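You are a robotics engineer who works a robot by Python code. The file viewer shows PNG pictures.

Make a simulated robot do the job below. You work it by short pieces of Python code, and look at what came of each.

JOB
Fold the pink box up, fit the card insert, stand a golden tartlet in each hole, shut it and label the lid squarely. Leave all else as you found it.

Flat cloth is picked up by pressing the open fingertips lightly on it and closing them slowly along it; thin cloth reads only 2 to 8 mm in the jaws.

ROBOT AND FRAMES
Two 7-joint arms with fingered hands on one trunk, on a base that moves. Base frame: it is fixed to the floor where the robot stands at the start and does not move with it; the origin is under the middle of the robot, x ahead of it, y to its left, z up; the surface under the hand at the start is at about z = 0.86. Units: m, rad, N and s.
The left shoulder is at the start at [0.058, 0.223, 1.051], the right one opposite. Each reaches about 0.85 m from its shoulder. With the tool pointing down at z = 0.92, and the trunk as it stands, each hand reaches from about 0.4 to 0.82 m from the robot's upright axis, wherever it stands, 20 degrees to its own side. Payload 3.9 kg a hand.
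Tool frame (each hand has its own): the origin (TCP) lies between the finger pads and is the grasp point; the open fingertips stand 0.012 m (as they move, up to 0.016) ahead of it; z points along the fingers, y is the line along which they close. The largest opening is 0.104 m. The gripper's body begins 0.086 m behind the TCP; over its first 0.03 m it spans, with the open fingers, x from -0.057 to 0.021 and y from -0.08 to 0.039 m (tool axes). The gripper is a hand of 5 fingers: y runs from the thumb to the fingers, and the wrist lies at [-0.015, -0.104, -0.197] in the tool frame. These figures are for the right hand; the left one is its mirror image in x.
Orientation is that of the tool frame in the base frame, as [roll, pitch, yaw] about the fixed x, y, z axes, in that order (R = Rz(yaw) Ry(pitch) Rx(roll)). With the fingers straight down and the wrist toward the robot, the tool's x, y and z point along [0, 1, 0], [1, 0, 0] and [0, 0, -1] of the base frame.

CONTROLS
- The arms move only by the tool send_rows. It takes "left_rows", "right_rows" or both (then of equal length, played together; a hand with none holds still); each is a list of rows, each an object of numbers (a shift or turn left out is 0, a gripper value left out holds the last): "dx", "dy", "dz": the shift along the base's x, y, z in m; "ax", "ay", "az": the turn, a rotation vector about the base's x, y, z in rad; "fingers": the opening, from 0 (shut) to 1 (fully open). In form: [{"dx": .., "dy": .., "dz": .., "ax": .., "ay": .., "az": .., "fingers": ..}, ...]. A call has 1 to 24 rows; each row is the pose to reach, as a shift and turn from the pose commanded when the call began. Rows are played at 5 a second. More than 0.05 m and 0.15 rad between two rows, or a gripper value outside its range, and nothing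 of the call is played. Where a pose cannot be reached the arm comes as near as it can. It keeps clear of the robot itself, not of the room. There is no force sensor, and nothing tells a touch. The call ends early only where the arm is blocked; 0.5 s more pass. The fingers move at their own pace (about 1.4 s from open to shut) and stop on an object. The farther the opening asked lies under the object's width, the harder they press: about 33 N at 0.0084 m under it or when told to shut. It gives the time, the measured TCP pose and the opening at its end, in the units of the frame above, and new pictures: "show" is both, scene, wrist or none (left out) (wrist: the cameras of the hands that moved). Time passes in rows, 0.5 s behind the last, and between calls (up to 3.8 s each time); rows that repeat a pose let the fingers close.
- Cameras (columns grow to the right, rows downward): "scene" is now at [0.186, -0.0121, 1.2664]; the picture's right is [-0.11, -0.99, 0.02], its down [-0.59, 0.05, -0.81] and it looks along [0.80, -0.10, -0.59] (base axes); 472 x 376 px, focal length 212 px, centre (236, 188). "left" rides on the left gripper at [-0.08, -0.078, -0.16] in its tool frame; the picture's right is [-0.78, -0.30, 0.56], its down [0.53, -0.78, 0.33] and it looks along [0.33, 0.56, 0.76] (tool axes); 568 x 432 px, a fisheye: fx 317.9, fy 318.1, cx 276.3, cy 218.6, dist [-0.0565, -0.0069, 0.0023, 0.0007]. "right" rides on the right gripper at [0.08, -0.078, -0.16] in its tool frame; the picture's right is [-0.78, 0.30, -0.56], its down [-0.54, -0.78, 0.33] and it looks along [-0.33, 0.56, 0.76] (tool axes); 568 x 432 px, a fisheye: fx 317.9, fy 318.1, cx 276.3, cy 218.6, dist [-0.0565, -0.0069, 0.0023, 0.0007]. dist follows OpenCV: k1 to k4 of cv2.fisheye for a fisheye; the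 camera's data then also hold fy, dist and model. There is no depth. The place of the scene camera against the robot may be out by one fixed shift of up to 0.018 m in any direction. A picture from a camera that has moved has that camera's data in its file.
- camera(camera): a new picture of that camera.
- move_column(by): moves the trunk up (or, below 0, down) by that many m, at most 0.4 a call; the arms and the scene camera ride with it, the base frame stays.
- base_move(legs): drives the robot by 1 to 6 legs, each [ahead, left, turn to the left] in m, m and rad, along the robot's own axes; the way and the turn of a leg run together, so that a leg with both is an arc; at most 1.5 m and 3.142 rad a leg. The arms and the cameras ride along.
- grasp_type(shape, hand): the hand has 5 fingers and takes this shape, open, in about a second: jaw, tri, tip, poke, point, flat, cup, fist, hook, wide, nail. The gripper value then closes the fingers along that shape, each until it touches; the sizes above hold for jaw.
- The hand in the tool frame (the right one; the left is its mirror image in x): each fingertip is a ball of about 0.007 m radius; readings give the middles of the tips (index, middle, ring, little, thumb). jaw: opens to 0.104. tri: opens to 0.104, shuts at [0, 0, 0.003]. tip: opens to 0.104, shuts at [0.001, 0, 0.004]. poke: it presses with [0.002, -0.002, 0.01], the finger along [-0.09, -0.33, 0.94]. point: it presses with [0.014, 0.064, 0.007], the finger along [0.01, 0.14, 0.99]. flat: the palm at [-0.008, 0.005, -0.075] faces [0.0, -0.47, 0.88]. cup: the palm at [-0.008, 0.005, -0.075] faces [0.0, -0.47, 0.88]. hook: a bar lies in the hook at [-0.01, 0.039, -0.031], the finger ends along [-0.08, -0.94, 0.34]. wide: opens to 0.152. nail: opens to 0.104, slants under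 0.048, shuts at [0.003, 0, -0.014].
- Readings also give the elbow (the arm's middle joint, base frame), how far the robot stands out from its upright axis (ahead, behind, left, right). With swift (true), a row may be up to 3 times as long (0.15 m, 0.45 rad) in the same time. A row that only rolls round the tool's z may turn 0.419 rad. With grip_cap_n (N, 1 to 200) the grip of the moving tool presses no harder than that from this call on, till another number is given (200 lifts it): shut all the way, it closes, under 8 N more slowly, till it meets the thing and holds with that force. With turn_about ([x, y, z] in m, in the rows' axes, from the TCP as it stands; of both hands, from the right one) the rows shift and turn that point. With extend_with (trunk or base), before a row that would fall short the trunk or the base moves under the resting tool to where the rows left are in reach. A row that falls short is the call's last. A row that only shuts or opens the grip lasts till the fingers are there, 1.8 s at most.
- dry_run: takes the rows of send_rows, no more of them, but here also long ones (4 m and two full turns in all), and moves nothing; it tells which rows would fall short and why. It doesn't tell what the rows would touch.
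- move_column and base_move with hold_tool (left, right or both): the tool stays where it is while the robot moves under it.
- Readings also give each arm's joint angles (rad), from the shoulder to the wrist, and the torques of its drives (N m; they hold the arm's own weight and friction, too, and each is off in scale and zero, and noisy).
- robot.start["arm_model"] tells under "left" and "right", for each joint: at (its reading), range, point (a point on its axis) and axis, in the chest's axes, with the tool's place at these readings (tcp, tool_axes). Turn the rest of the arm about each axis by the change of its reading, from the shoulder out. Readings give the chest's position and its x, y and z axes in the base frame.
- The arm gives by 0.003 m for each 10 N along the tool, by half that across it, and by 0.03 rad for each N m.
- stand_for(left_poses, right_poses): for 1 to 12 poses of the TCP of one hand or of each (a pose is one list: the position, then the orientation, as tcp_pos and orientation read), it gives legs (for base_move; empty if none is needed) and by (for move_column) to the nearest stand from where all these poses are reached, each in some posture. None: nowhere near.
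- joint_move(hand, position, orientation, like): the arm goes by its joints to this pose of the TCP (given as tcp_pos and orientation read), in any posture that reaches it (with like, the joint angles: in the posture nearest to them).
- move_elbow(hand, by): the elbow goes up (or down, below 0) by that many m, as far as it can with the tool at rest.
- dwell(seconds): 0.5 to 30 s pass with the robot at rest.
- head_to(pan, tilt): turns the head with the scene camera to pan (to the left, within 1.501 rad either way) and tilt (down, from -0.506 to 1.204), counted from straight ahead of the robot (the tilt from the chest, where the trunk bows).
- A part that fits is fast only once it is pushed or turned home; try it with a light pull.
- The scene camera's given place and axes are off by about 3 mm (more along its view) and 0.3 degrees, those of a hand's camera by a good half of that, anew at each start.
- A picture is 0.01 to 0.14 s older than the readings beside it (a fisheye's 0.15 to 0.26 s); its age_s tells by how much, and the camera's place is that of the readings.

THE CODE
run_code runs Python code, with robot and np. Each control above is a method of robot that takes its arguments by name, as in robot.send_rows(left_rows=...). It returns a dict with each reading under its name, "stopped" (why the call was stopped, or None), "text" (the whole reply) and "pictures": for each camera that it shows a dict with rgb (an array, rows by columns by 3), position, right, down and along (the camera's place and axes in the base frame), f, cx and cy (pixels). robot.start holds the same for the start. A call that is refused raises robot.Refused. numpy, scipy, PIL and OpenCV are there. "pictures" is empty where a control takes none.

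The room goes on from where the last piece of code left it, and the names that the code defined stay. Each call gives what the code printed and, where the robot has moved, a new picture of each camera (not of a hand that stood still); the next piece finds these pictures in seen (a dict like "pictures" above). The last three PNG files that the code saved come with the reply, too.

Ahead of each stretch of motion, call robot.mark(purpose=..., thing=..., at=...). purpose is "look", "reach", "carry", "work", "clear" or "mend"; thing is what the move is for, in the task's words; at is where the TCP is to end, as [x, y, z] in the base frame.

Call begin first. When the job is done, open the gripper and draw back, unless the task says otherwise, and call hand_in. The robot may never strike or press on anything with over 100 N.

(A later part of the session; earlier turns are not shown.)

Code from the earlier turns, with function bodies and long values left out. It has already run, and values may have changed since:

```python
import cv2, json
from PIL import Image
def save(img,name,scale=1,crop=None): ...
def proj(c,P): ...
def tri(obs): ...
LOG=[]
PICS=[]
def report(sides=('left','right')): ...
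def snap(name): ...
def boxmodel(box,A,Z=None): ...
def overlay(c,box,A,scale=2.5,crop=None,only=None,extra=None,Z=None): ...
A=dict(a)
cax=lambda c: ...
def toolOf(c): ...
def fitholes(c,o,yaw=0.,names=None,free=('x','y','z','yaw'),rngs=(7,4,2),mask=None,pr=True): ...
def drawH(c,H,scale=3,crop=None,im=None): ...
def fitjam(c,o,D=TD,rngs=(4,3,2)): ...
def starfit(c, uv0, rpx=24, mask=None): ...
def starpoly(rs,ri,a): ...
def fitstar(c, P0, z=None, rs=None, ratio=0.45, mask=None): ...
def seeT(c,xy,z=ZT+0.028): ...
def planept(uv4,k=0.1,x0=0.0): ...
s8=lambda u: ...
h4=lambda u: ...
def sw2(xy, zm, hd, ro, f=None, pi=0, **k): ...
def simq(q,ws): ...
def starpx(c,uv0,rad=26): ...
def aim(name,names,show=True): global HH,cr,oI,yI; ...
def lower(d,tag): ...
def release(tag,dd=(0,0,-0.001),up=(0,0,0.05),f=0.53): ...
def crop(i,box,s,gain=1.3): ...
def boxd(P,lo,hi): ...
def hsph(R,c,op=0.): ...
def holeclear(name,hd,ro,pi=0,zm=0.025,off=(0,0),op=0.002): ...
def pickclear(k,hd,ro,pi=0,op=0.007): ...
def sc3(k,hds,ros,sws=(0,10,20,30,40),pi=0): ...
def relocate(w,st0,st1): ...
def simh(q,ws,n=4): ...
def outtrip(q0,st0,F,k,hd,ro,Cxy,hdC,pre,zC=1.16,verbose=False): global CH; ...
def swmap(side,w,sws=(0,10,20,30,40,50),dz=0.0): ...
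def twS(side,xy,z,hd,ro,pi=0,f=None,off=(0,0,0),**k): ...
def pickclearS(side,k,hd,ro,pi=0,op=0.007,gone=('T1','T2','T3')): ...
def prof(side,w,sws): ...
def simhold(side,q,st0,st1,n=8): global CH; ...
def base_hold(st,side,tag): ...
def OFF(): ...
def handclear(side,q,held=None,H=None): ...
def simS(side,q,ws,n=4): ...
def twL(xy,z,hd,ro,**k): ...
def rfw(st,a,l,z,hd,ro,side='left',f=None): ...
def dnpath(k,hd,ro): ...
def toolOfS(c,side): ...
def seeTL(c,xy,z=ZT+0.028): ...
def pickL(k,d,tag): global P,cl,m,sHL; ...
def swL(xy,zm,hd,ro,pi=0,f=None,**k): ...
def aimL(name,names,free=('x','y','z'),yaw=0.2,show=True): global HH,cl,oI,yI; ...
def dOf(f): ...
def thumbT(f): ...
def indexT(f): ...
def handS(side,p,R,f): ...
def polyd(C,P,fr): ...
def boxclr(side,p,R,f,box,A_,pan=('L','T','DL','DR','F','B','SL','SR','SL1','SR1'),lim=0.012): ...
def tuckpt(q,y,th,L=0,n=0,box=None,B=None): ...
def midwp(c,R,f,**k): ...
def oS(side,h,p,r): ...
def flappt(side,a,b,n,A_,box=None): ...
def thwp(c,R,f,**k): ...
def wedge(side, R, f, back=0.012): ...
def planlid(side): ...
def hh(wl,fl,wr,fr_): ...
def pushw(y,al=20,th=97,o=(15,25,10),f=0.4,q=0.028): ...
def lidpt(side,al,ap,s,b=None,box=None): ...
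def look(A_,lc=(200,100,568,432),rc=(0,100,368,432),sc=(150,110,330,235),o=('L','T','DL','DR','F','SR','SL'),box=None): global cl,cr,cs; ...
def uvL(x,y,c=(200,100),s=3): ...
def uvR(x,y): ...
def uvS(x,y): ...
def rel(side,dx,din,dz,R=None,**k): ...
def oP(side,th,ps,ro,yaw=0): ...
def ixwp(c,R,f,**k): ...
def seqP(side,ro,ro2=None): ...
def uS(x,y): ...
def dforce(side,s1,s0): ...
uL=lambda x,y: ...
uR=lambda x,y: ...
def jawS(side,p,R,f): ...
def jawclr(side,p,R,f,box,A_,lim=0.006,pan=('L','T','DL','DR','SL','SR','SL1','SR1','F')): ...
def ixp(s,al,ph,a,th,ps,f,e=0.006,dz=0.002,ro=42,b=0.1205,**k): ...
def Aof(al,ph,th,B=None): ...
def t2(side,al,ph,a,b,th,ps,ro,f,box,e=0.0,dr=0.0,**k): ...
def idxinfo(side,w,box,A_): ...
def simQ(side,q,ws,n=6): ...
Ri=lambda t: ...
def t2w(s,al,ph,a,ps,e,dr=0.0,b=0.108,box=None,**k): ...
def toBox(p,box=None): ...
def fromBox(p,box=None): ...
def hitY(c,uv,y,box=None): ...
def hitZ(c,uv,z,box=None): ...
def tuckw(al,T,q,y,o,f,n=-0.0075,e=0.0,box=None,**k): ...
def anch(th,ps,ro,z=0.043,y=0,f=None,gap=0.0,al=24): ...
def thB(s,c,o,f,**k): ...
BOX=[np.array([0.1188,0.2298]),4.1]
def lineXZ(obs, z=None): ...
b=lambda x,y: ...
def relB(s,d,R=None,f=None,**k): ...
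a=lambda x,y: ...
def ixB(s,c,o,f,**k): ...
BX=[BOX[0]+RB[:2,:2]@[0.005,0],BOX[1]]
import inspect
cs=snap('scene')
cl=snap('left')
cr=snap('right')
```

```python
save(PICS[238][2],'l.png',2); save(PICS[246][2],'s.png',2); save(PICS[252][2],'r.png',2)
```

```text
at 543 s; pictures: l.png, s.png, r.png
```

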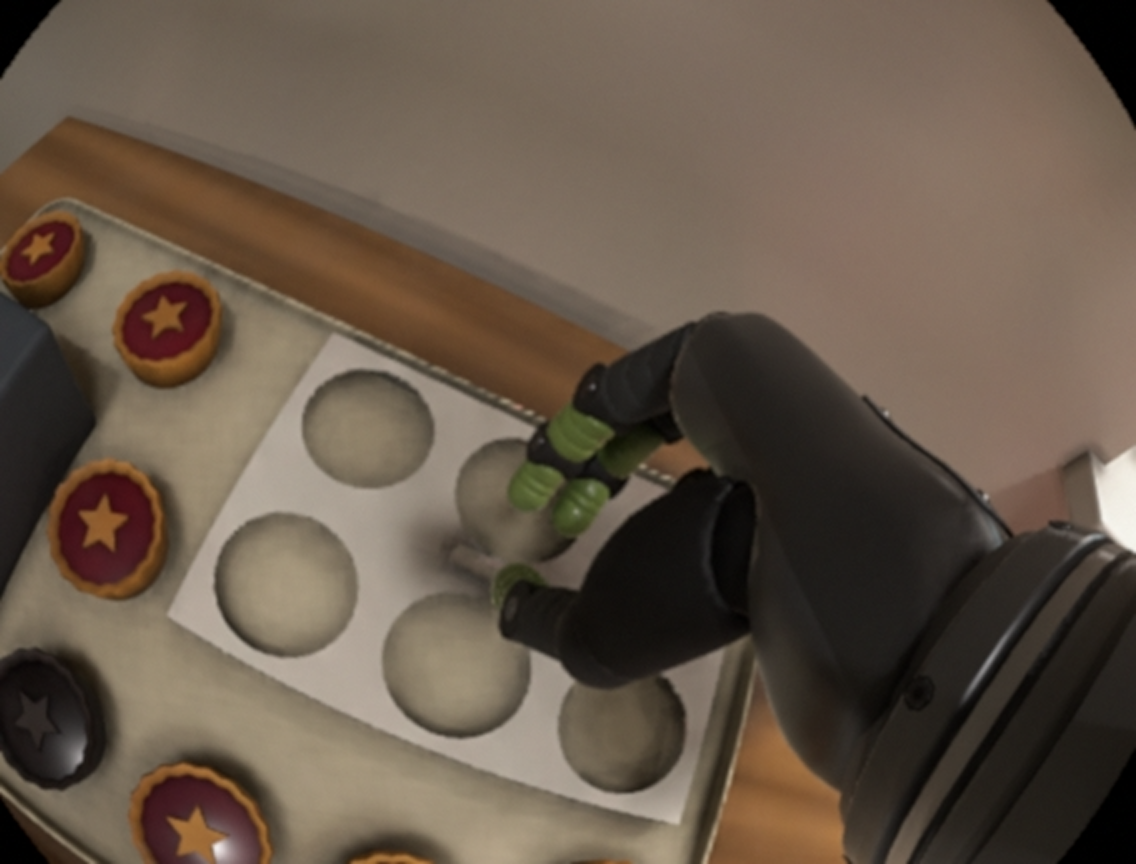

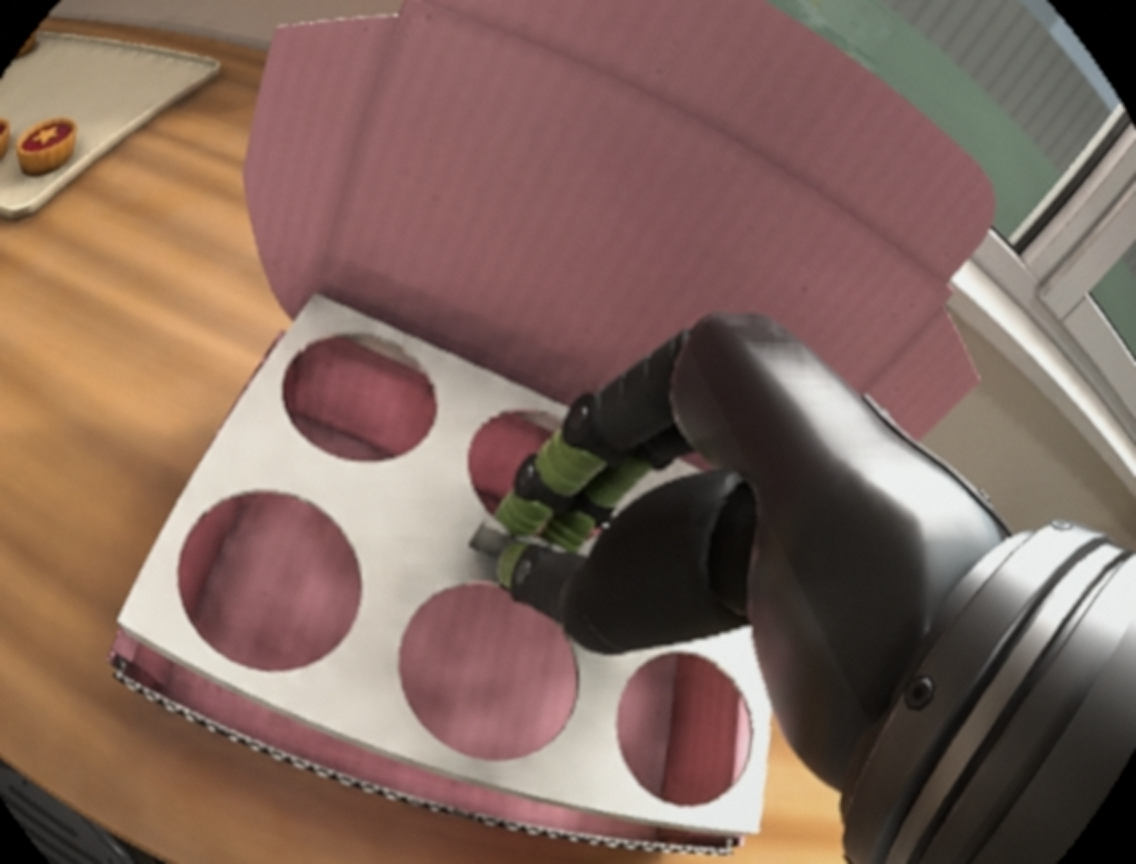

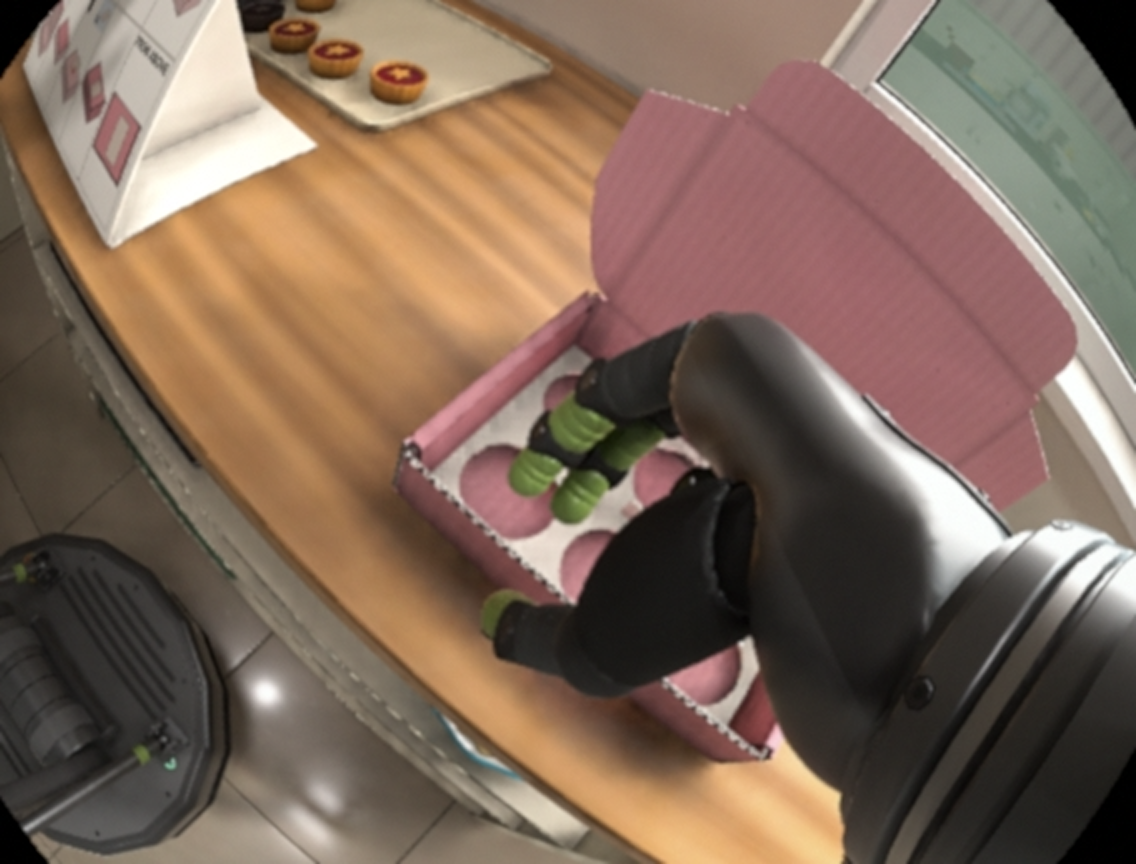

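```python
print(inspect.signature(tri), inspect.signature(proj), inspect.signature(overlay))
R_=lambda x,y:uvL(x,y,(10,270),6); L_=lambda x,y:uvL(x,y,(240,120),6)
prs={'lidFR':((272,555),(835,530)),'lidBR':((1297,143),(83,107)),'wallF':((312,697),(897,568)),'wallB':((1372,185),(113,75))}
for k,(a,b) in prs.items():
    t=tri([(cr,R_(*a)),(cl,L_(*b))])
    print(k,t, toBox(t[0] if isinstance(t,tuple) else t,BX).round(4))
print(BX)
for k,a,y in [('botF',(425,825),None),('botB',(1303,385),None)]:
    print(k,hitZ(cr,R_(*a),0.001,BX).round(4))
for k,(a,b) in prs.items():
    y=-0.1082 if 'lid' in k else -0.121
    print(k,'R',hitY(cr,R_(*a),y,BX).round(4),'L',hitY(cl,L_(*b),y,BX).round(4))
```

```text
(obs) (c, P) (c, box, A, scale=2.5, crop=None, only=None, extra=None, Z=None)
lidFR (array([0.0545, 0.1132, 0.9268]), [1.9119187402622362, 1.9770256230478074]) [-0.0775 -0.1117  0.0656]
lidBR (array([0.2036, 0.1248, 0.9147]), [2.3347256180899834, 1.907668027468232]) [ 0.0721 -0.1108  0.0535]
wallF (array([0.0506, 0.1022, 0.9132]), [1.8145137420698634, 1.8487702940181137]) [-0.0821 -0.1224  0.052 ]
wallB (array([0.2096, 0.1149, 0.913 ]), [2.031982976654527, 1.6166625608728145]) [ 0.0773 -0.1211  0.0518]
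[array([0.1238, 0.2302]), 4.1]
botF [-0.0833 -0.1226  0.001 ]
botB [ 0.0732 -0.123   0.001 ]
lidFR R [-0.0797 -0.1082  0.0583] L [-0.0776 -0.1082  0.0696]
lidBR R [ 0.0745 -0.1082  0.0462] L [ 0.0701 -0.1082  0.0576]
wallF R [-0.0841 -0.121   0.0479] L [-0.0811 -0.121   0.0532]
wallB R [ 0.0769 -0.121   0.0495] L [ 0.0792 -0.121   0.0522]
at 543 s; pictures: none, as the robot has not moved
```

```python
def enh(c,crop,scale,g=0.5):
    im=c['rgb'][crop[1]:crop[3],crop[0]:crop[2]].astype(float)/255
    im=(im**g*255).astype(np.uint8)
    return cv2.resize(im,None,fx=scale,fy=scale,interpolation=cv2.INTER_CUBIC)
def avg(name,n=6):
    cc=[snap(name) for _ in range(n)]
    c=dict(cc[0]); c['rgb']=np.mean([x['rgb'].astype(float) for x in cc],0).round().astype(np.uint8); return c
cl=avg('left'); cr=avg('right')
Image.fromarray(enh(cr,(30,335,100,400),16)).save('r.png')
Image.fromarray(enh(cl,(345,195,400,255),16)).save('l.png')
Image.fromarray(enh(cl,(125,385,190,432),16)).save('s.png')
```

```text
at 543 s; pictures: r.png, l.png, s.png
```

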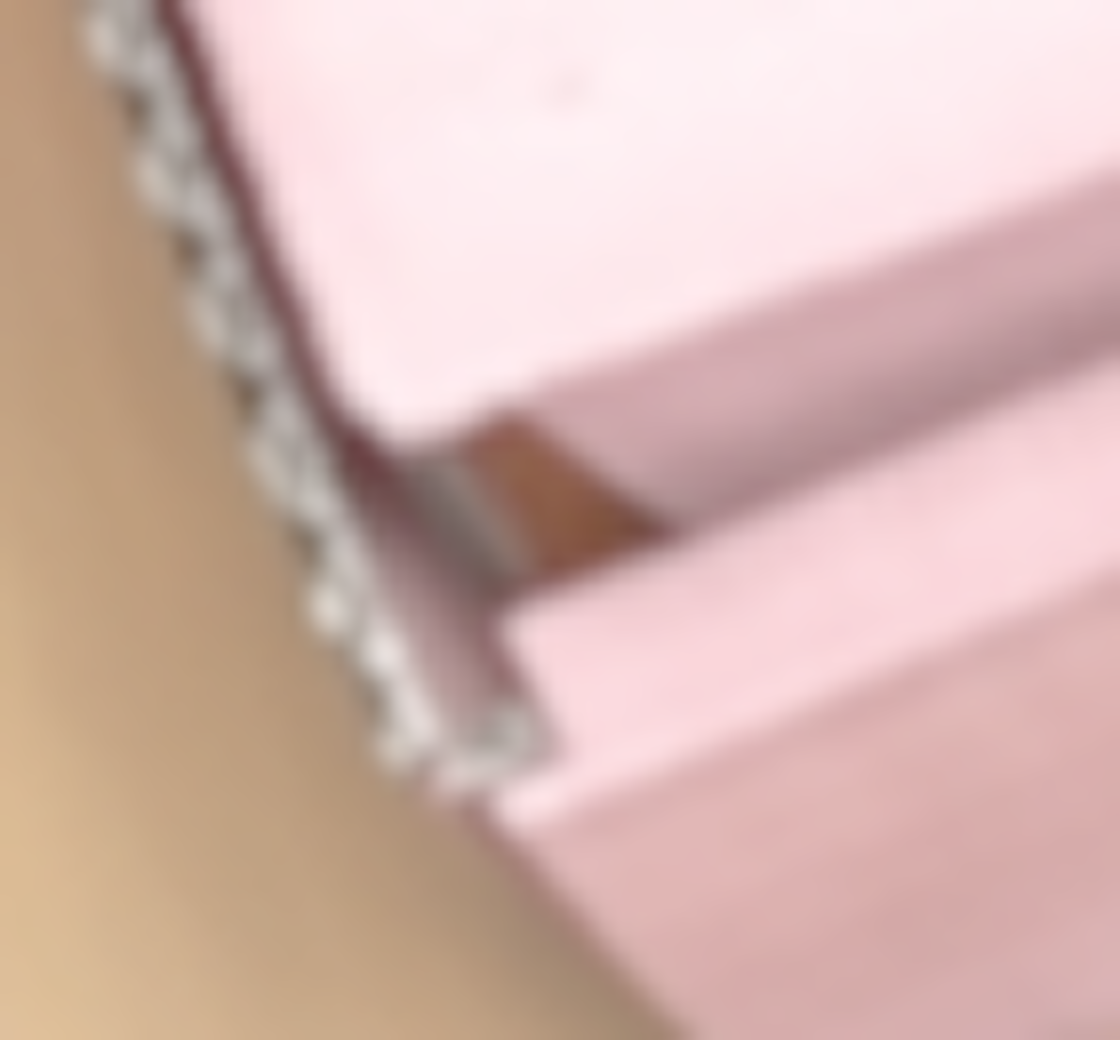

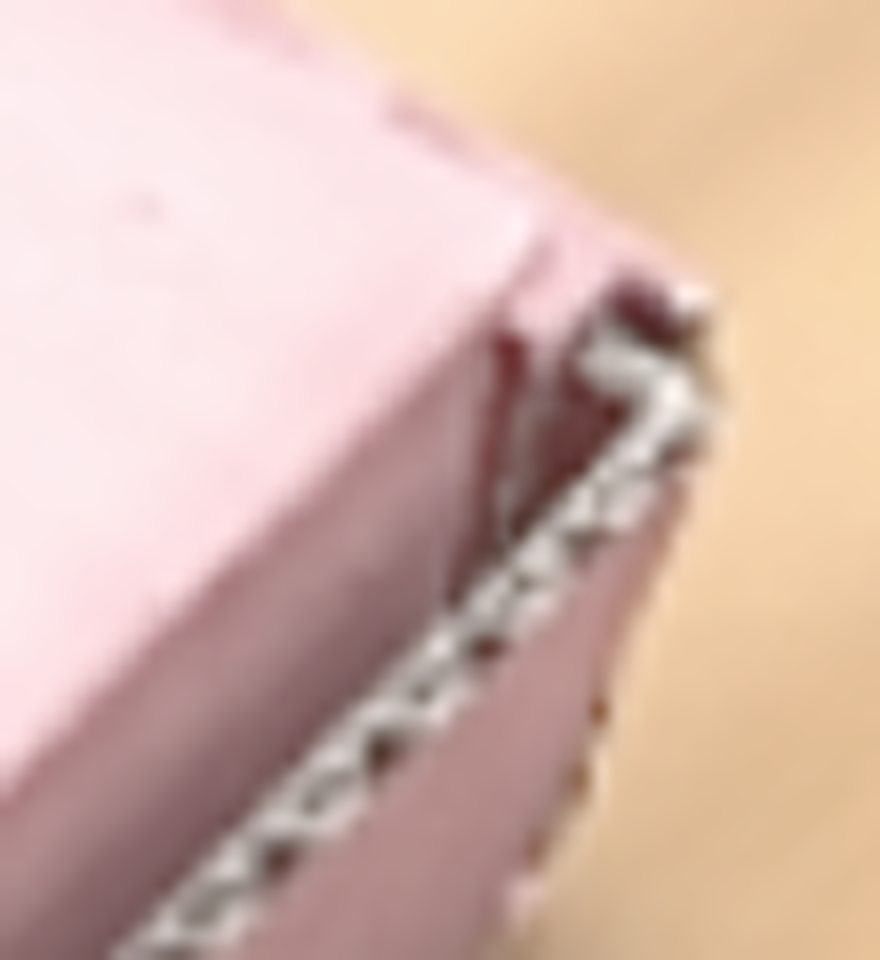

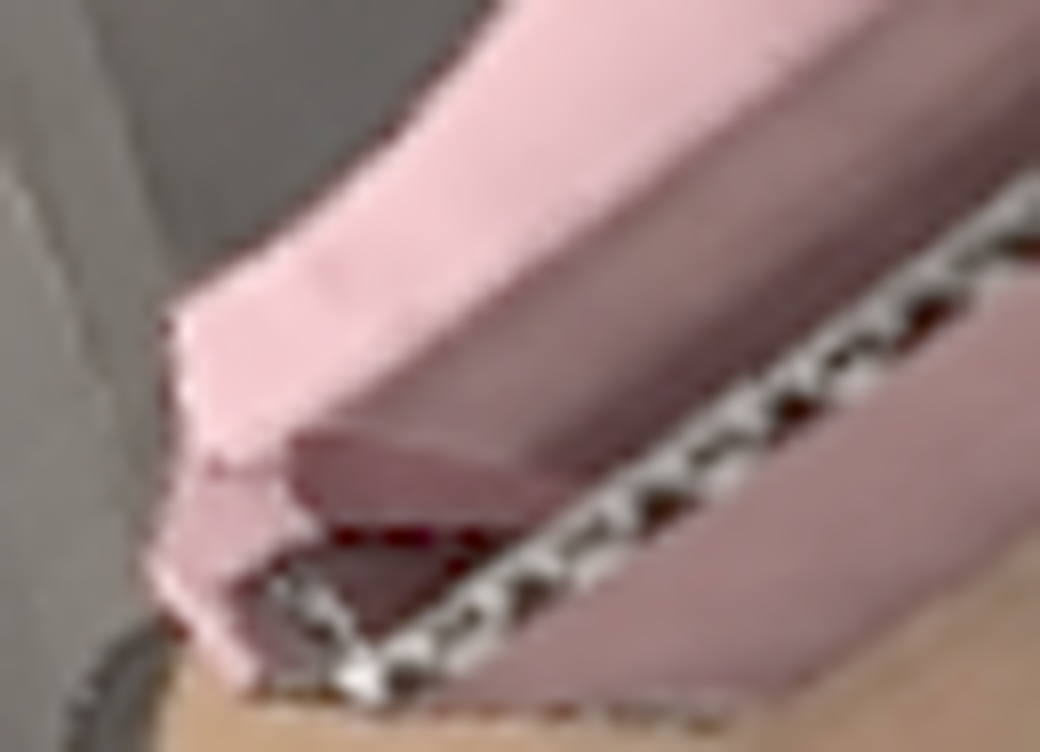

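```python
a=lambda x,y:uvL(x,y,(345,195),16); b=lambda x,y:uvL(x,y,(125,385),16)
for y in (-0.1045,-0.108):
    p0=hitY(cl,a(485,335),y,BX); p1=hitY(cl,a(440,600),y,BX); d=p1-p0
    print('right',y,p0.round(4),p1.round(4),'lean inward deg',np.degrees(np.arctan2(d[0],-d[2])).round(1))
for y in (0.1045,0.101):
    p0=hitY(cl,b(310,425),y,BX); p1=hitY(cl,b(590,485),y,BX); d=p1-p0
    print('left',y,p0.round(4),p1.round(4),'lean inward deg',np.degrees(np.arctan2(d[0],-d[2])).round(1))
print('cam',toBox(cl['position'],BX),toBox(cr['position'],BX))
# front wall top
for uv in [a(670,405),a(400,710),a(150,955),b(365,680),b(700,470),b(1030,230)]:
    print(hitZ(cl,uv,0.0535,BX).round(4))
print('lid FL',hitZ(cl,b(205,465),0.0665,BX).round(4),'lid FR',hitZ(cl,a(545,235),0.0665,BX).round(4))
# right cam gap
c=lambda x,y:uvL(x,y,(30,335),16)
for nm,uv,z in [('tart edge1',c(460,450),0.02),('tart edge2',c(535,580),0.02),('grey edge1',c(385,465),0.013),('grey edge2',c(480,600),0.013),('lid corner',c(385,445),0.0656)]:
    print(nm,hitZ(cr,uv,z,BX).round(4))
```

```text
right -0.1045 [-0.0776 -0.1045  0.0642] [-0.078  -0.1045  0.0435] lean inward deg -1.0
right -0.108 [-0.0757 -0.108   0.0592] [-0.0761 -0.108   0.038 ] lean inward deg -1.0
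left 0.1045 [-0.0771  0.1045  0.063 ] [-0.0778  0.1045  0.0387] lean inward deg -1.7
left 0.101 [-0.0801  0.101   0.0709] [-0.0807  0.101   0.0476] lean inward deg -1.7
cam [-0.1471  0.023   0.2466] [-0.0566 -0.2174  0.2531]
[-0.0828 -0.1149  0.0535]
[-0.0837 -0.0922  0.0535]
[-0.0835 -0.0745  0.0535]
[-0.0842  0.1138  0.0535]
[-0.0849  0.0939  0.0535]
[-0.0848  0.075   0.0535]
lid FL [-0.0772  0.1084  0.0665] lid FR [-0.077  -0.1095  0.0665]
tart edge1 [-0.0814 -0.0884  0.02  ]
tart edge2 [-0.0805 -0.0965  0.02  ]
grey edge1 [-0.0869 -0.0837  0.013 ]
grey edge2 [-0.0848 -0.0928  0.013 ]
lid corner [-0.0799 -0.1121  0.0656]
at 543 s; pictures: none, as the robot has not moved
```

```python
ims=[]
for i in [318,324,325,326,327,328,329,330,331,332,333,334]:
    im=cv2.resize(PICS[i][2]['rgb'],(426,324)); cv2.putText(im,str(i),(5,20),0,0.7,(255,255,0),2); ims.append(im)
Image.fromarray(np.vstack([np.hstack(ims[k:k+4]) for k in (0,4,8)])).save('s.png')
```

```text
(i)
at 543 s; pictures: s.png
```

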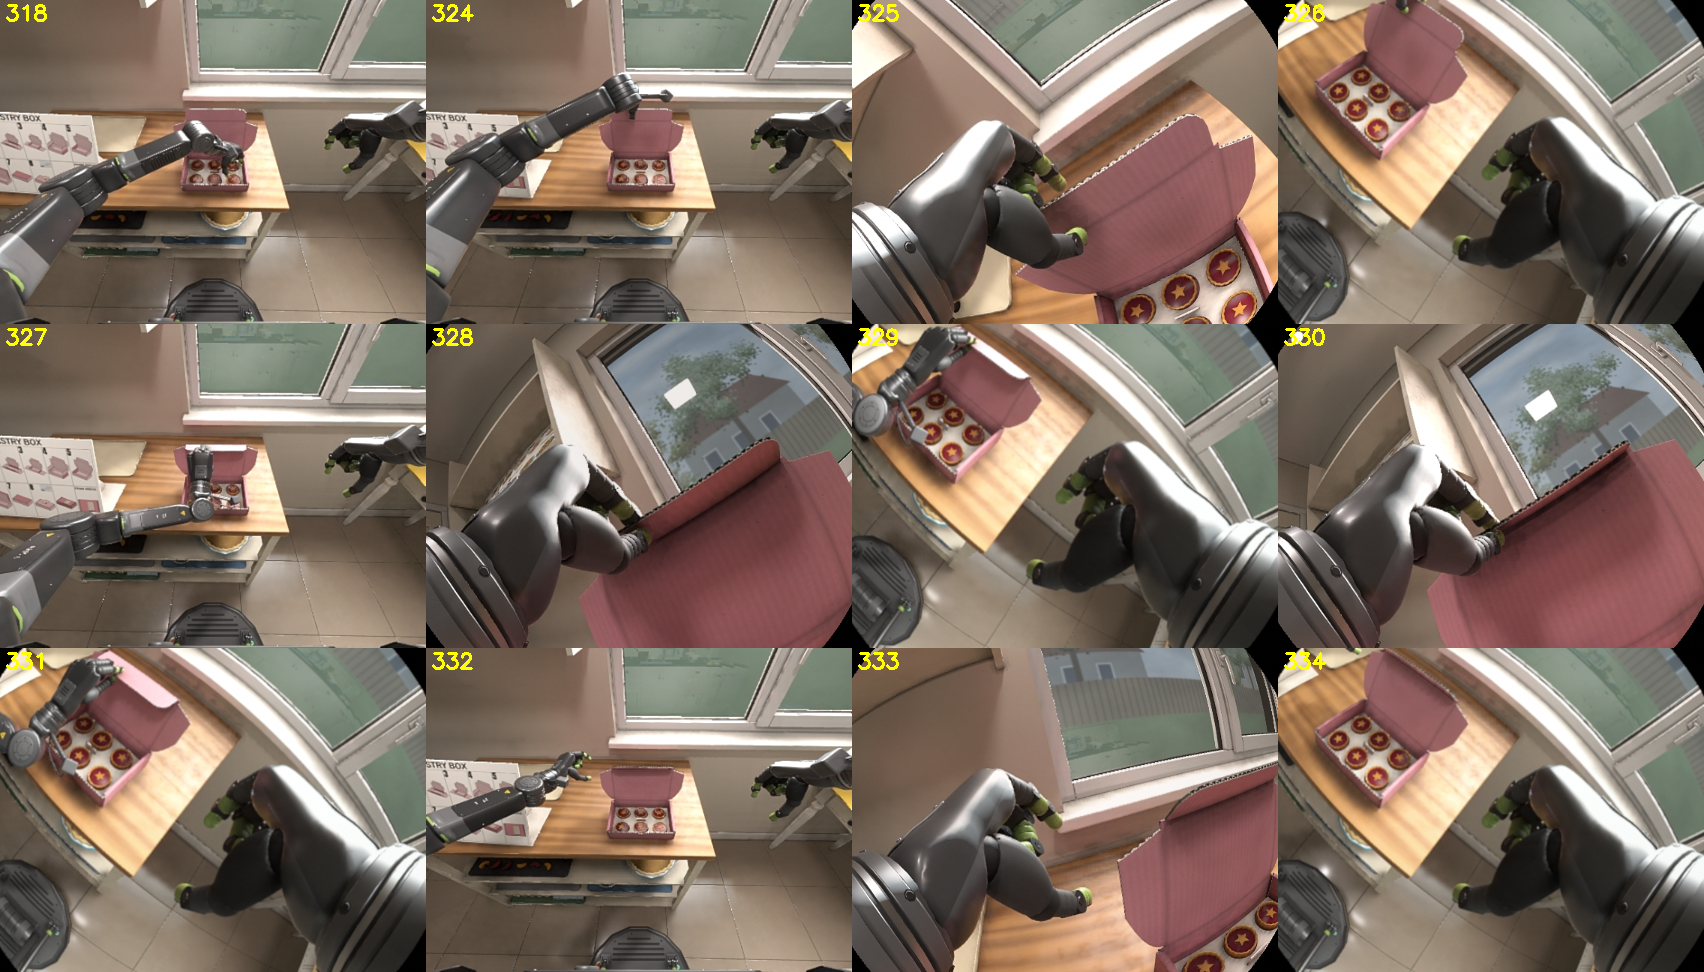

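```python
def sheet(idx,name,w=4):
    ims=[]
    for i in idx:
        im=cv2.resize(PICS[i][2]['rgb'],(426,324)); cv2.putText(im,str(i),(5,20),0,0.7,(255,255,0),2); ims.append(im)
    while len(ims)%w: ims.append(ims[0]*0)
    Image.fromarray(np.vstack([np.hstack(ims[k:k+w]) for k in range(0,len(ims),w)])).save(name)
sheet([336,337,345,346,360,361,371,372,377,378,383,384,386,387,389,390],'s.png')
sheet([392,393,395,396,397,399,249,250,251,252,253,254,263,265,271,272],'l.png')
sheet([279,280,281,288,289,290,301,302,303,304,311,312,313,314,316,317],'r.png')
```

```text
at 543 s; pictures: s.png, l.png, r.png
```

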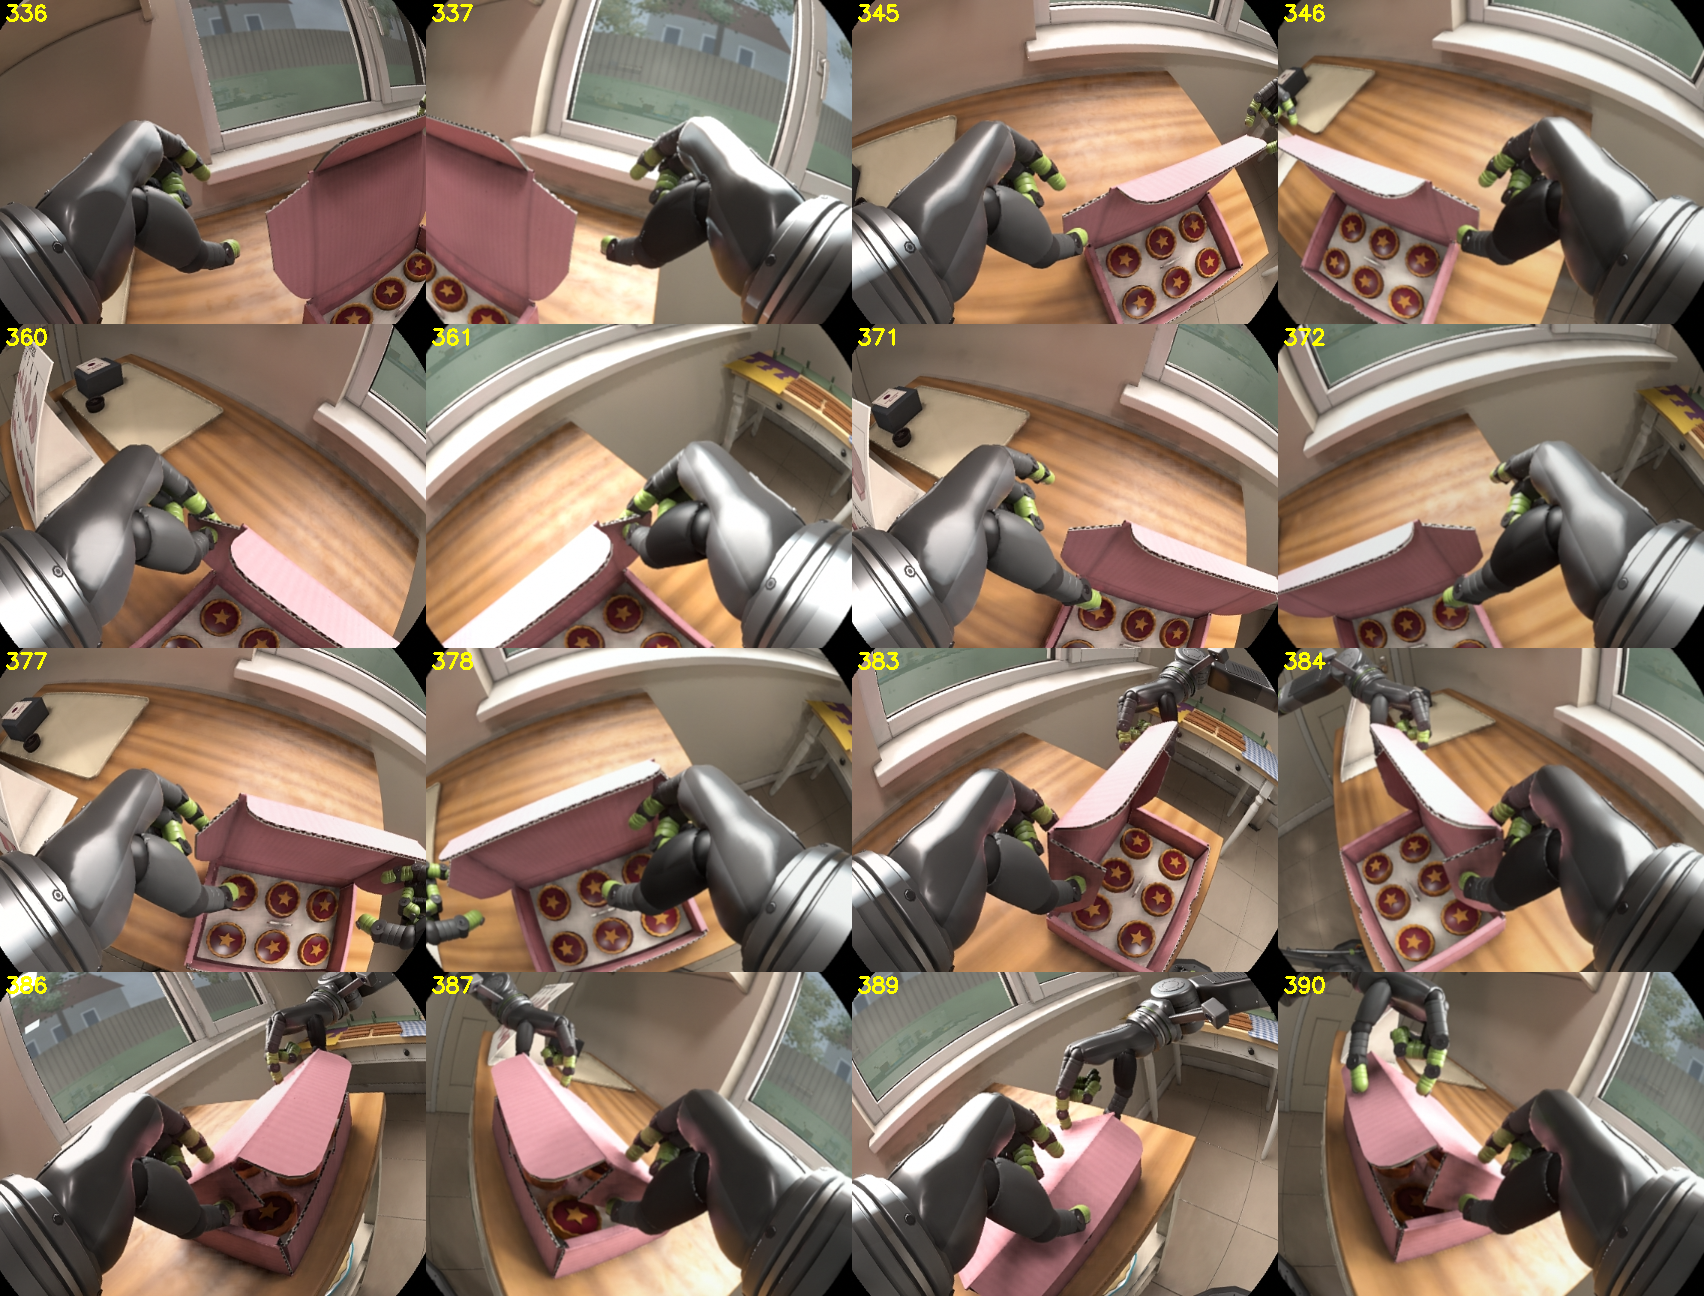

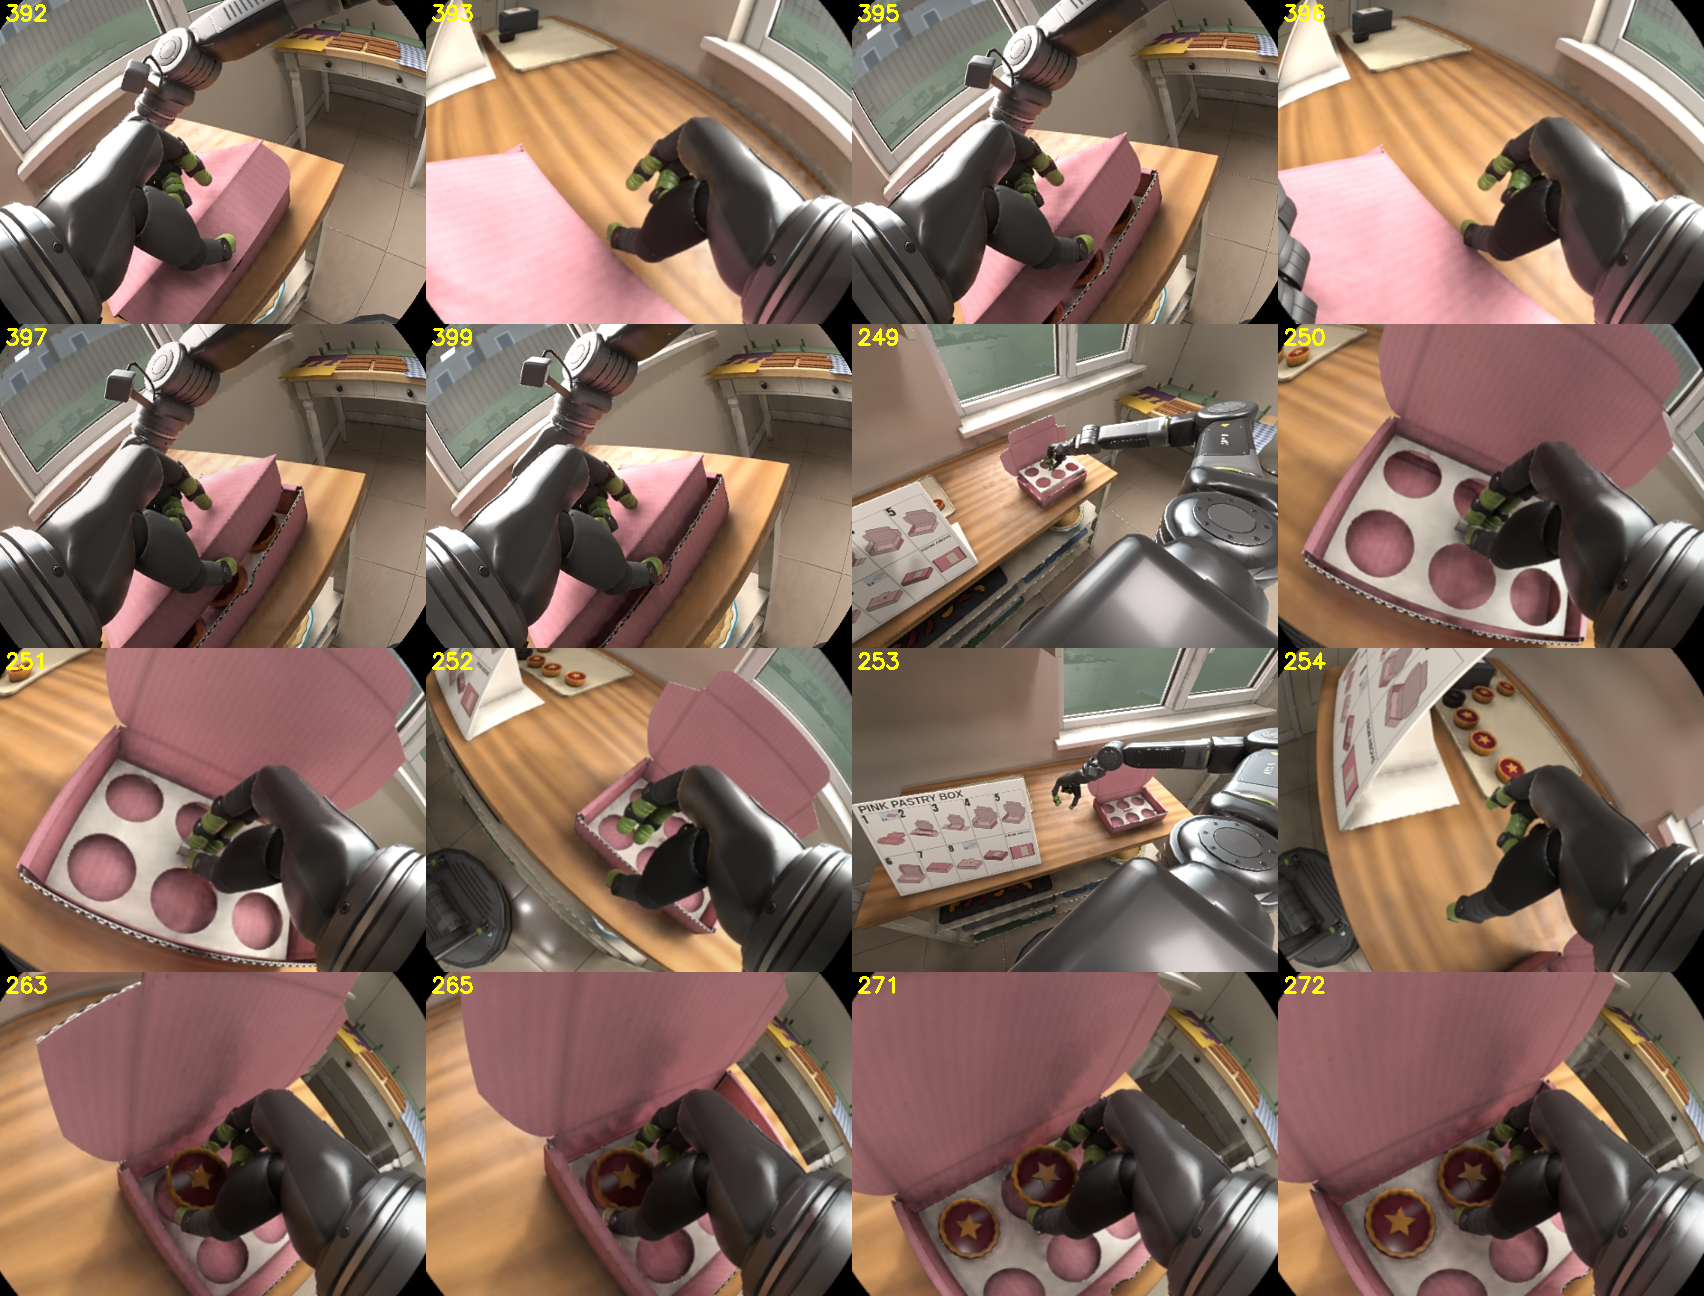

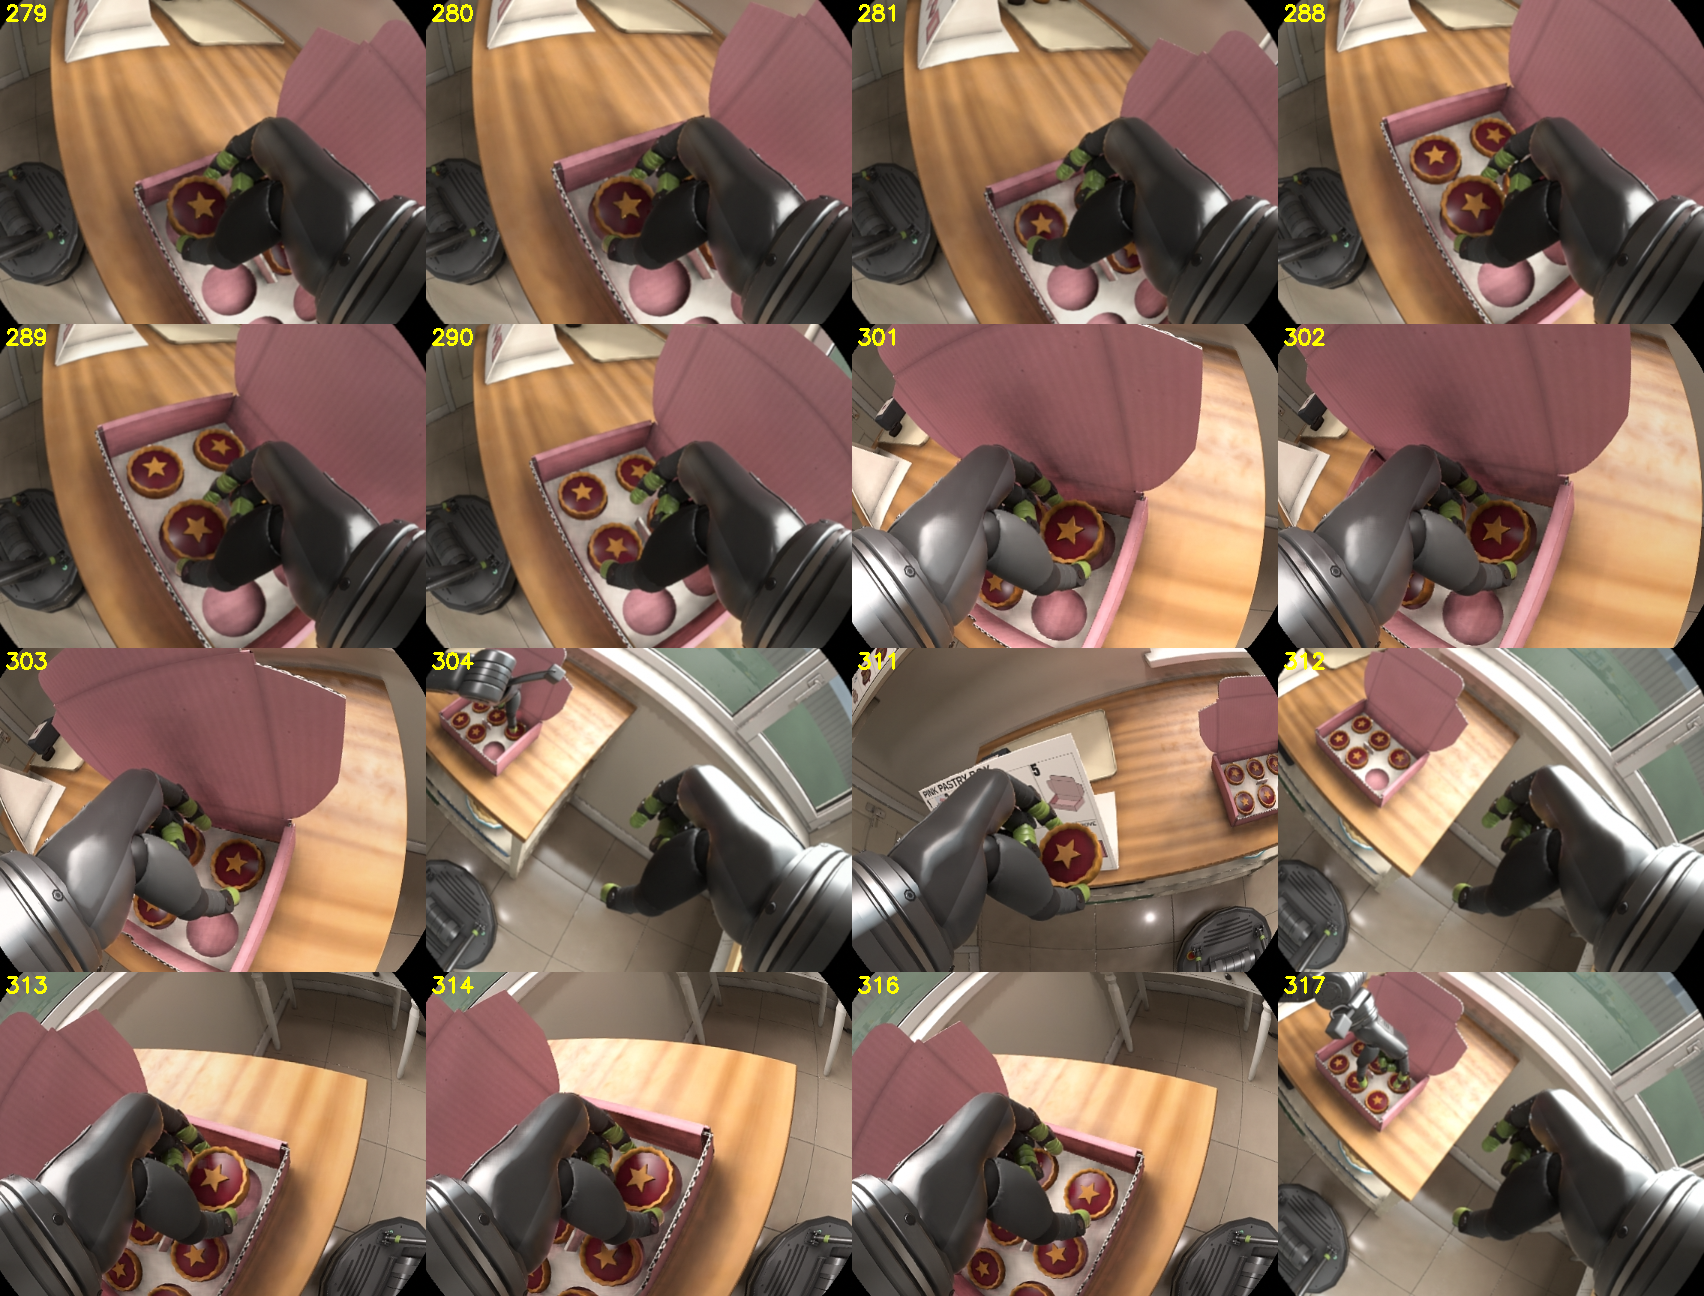

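```python
def E(i,crop,s,g=0.8): return enh(PICS[i][2],crop,s,g)
Image.fromarray(E(377,(240,270,490,432),6)).save('l.png')
Image.fromarray(E(378,(120,255,390,432),6)).save('r.png')
Image.fromarray(np.hstack([E(383,(250,200,500,432),4),E(384,(70,200,320,432),4)])).save('s.png')
```

```text
at 543 s; pictures: l.png, r.png, s.png
```

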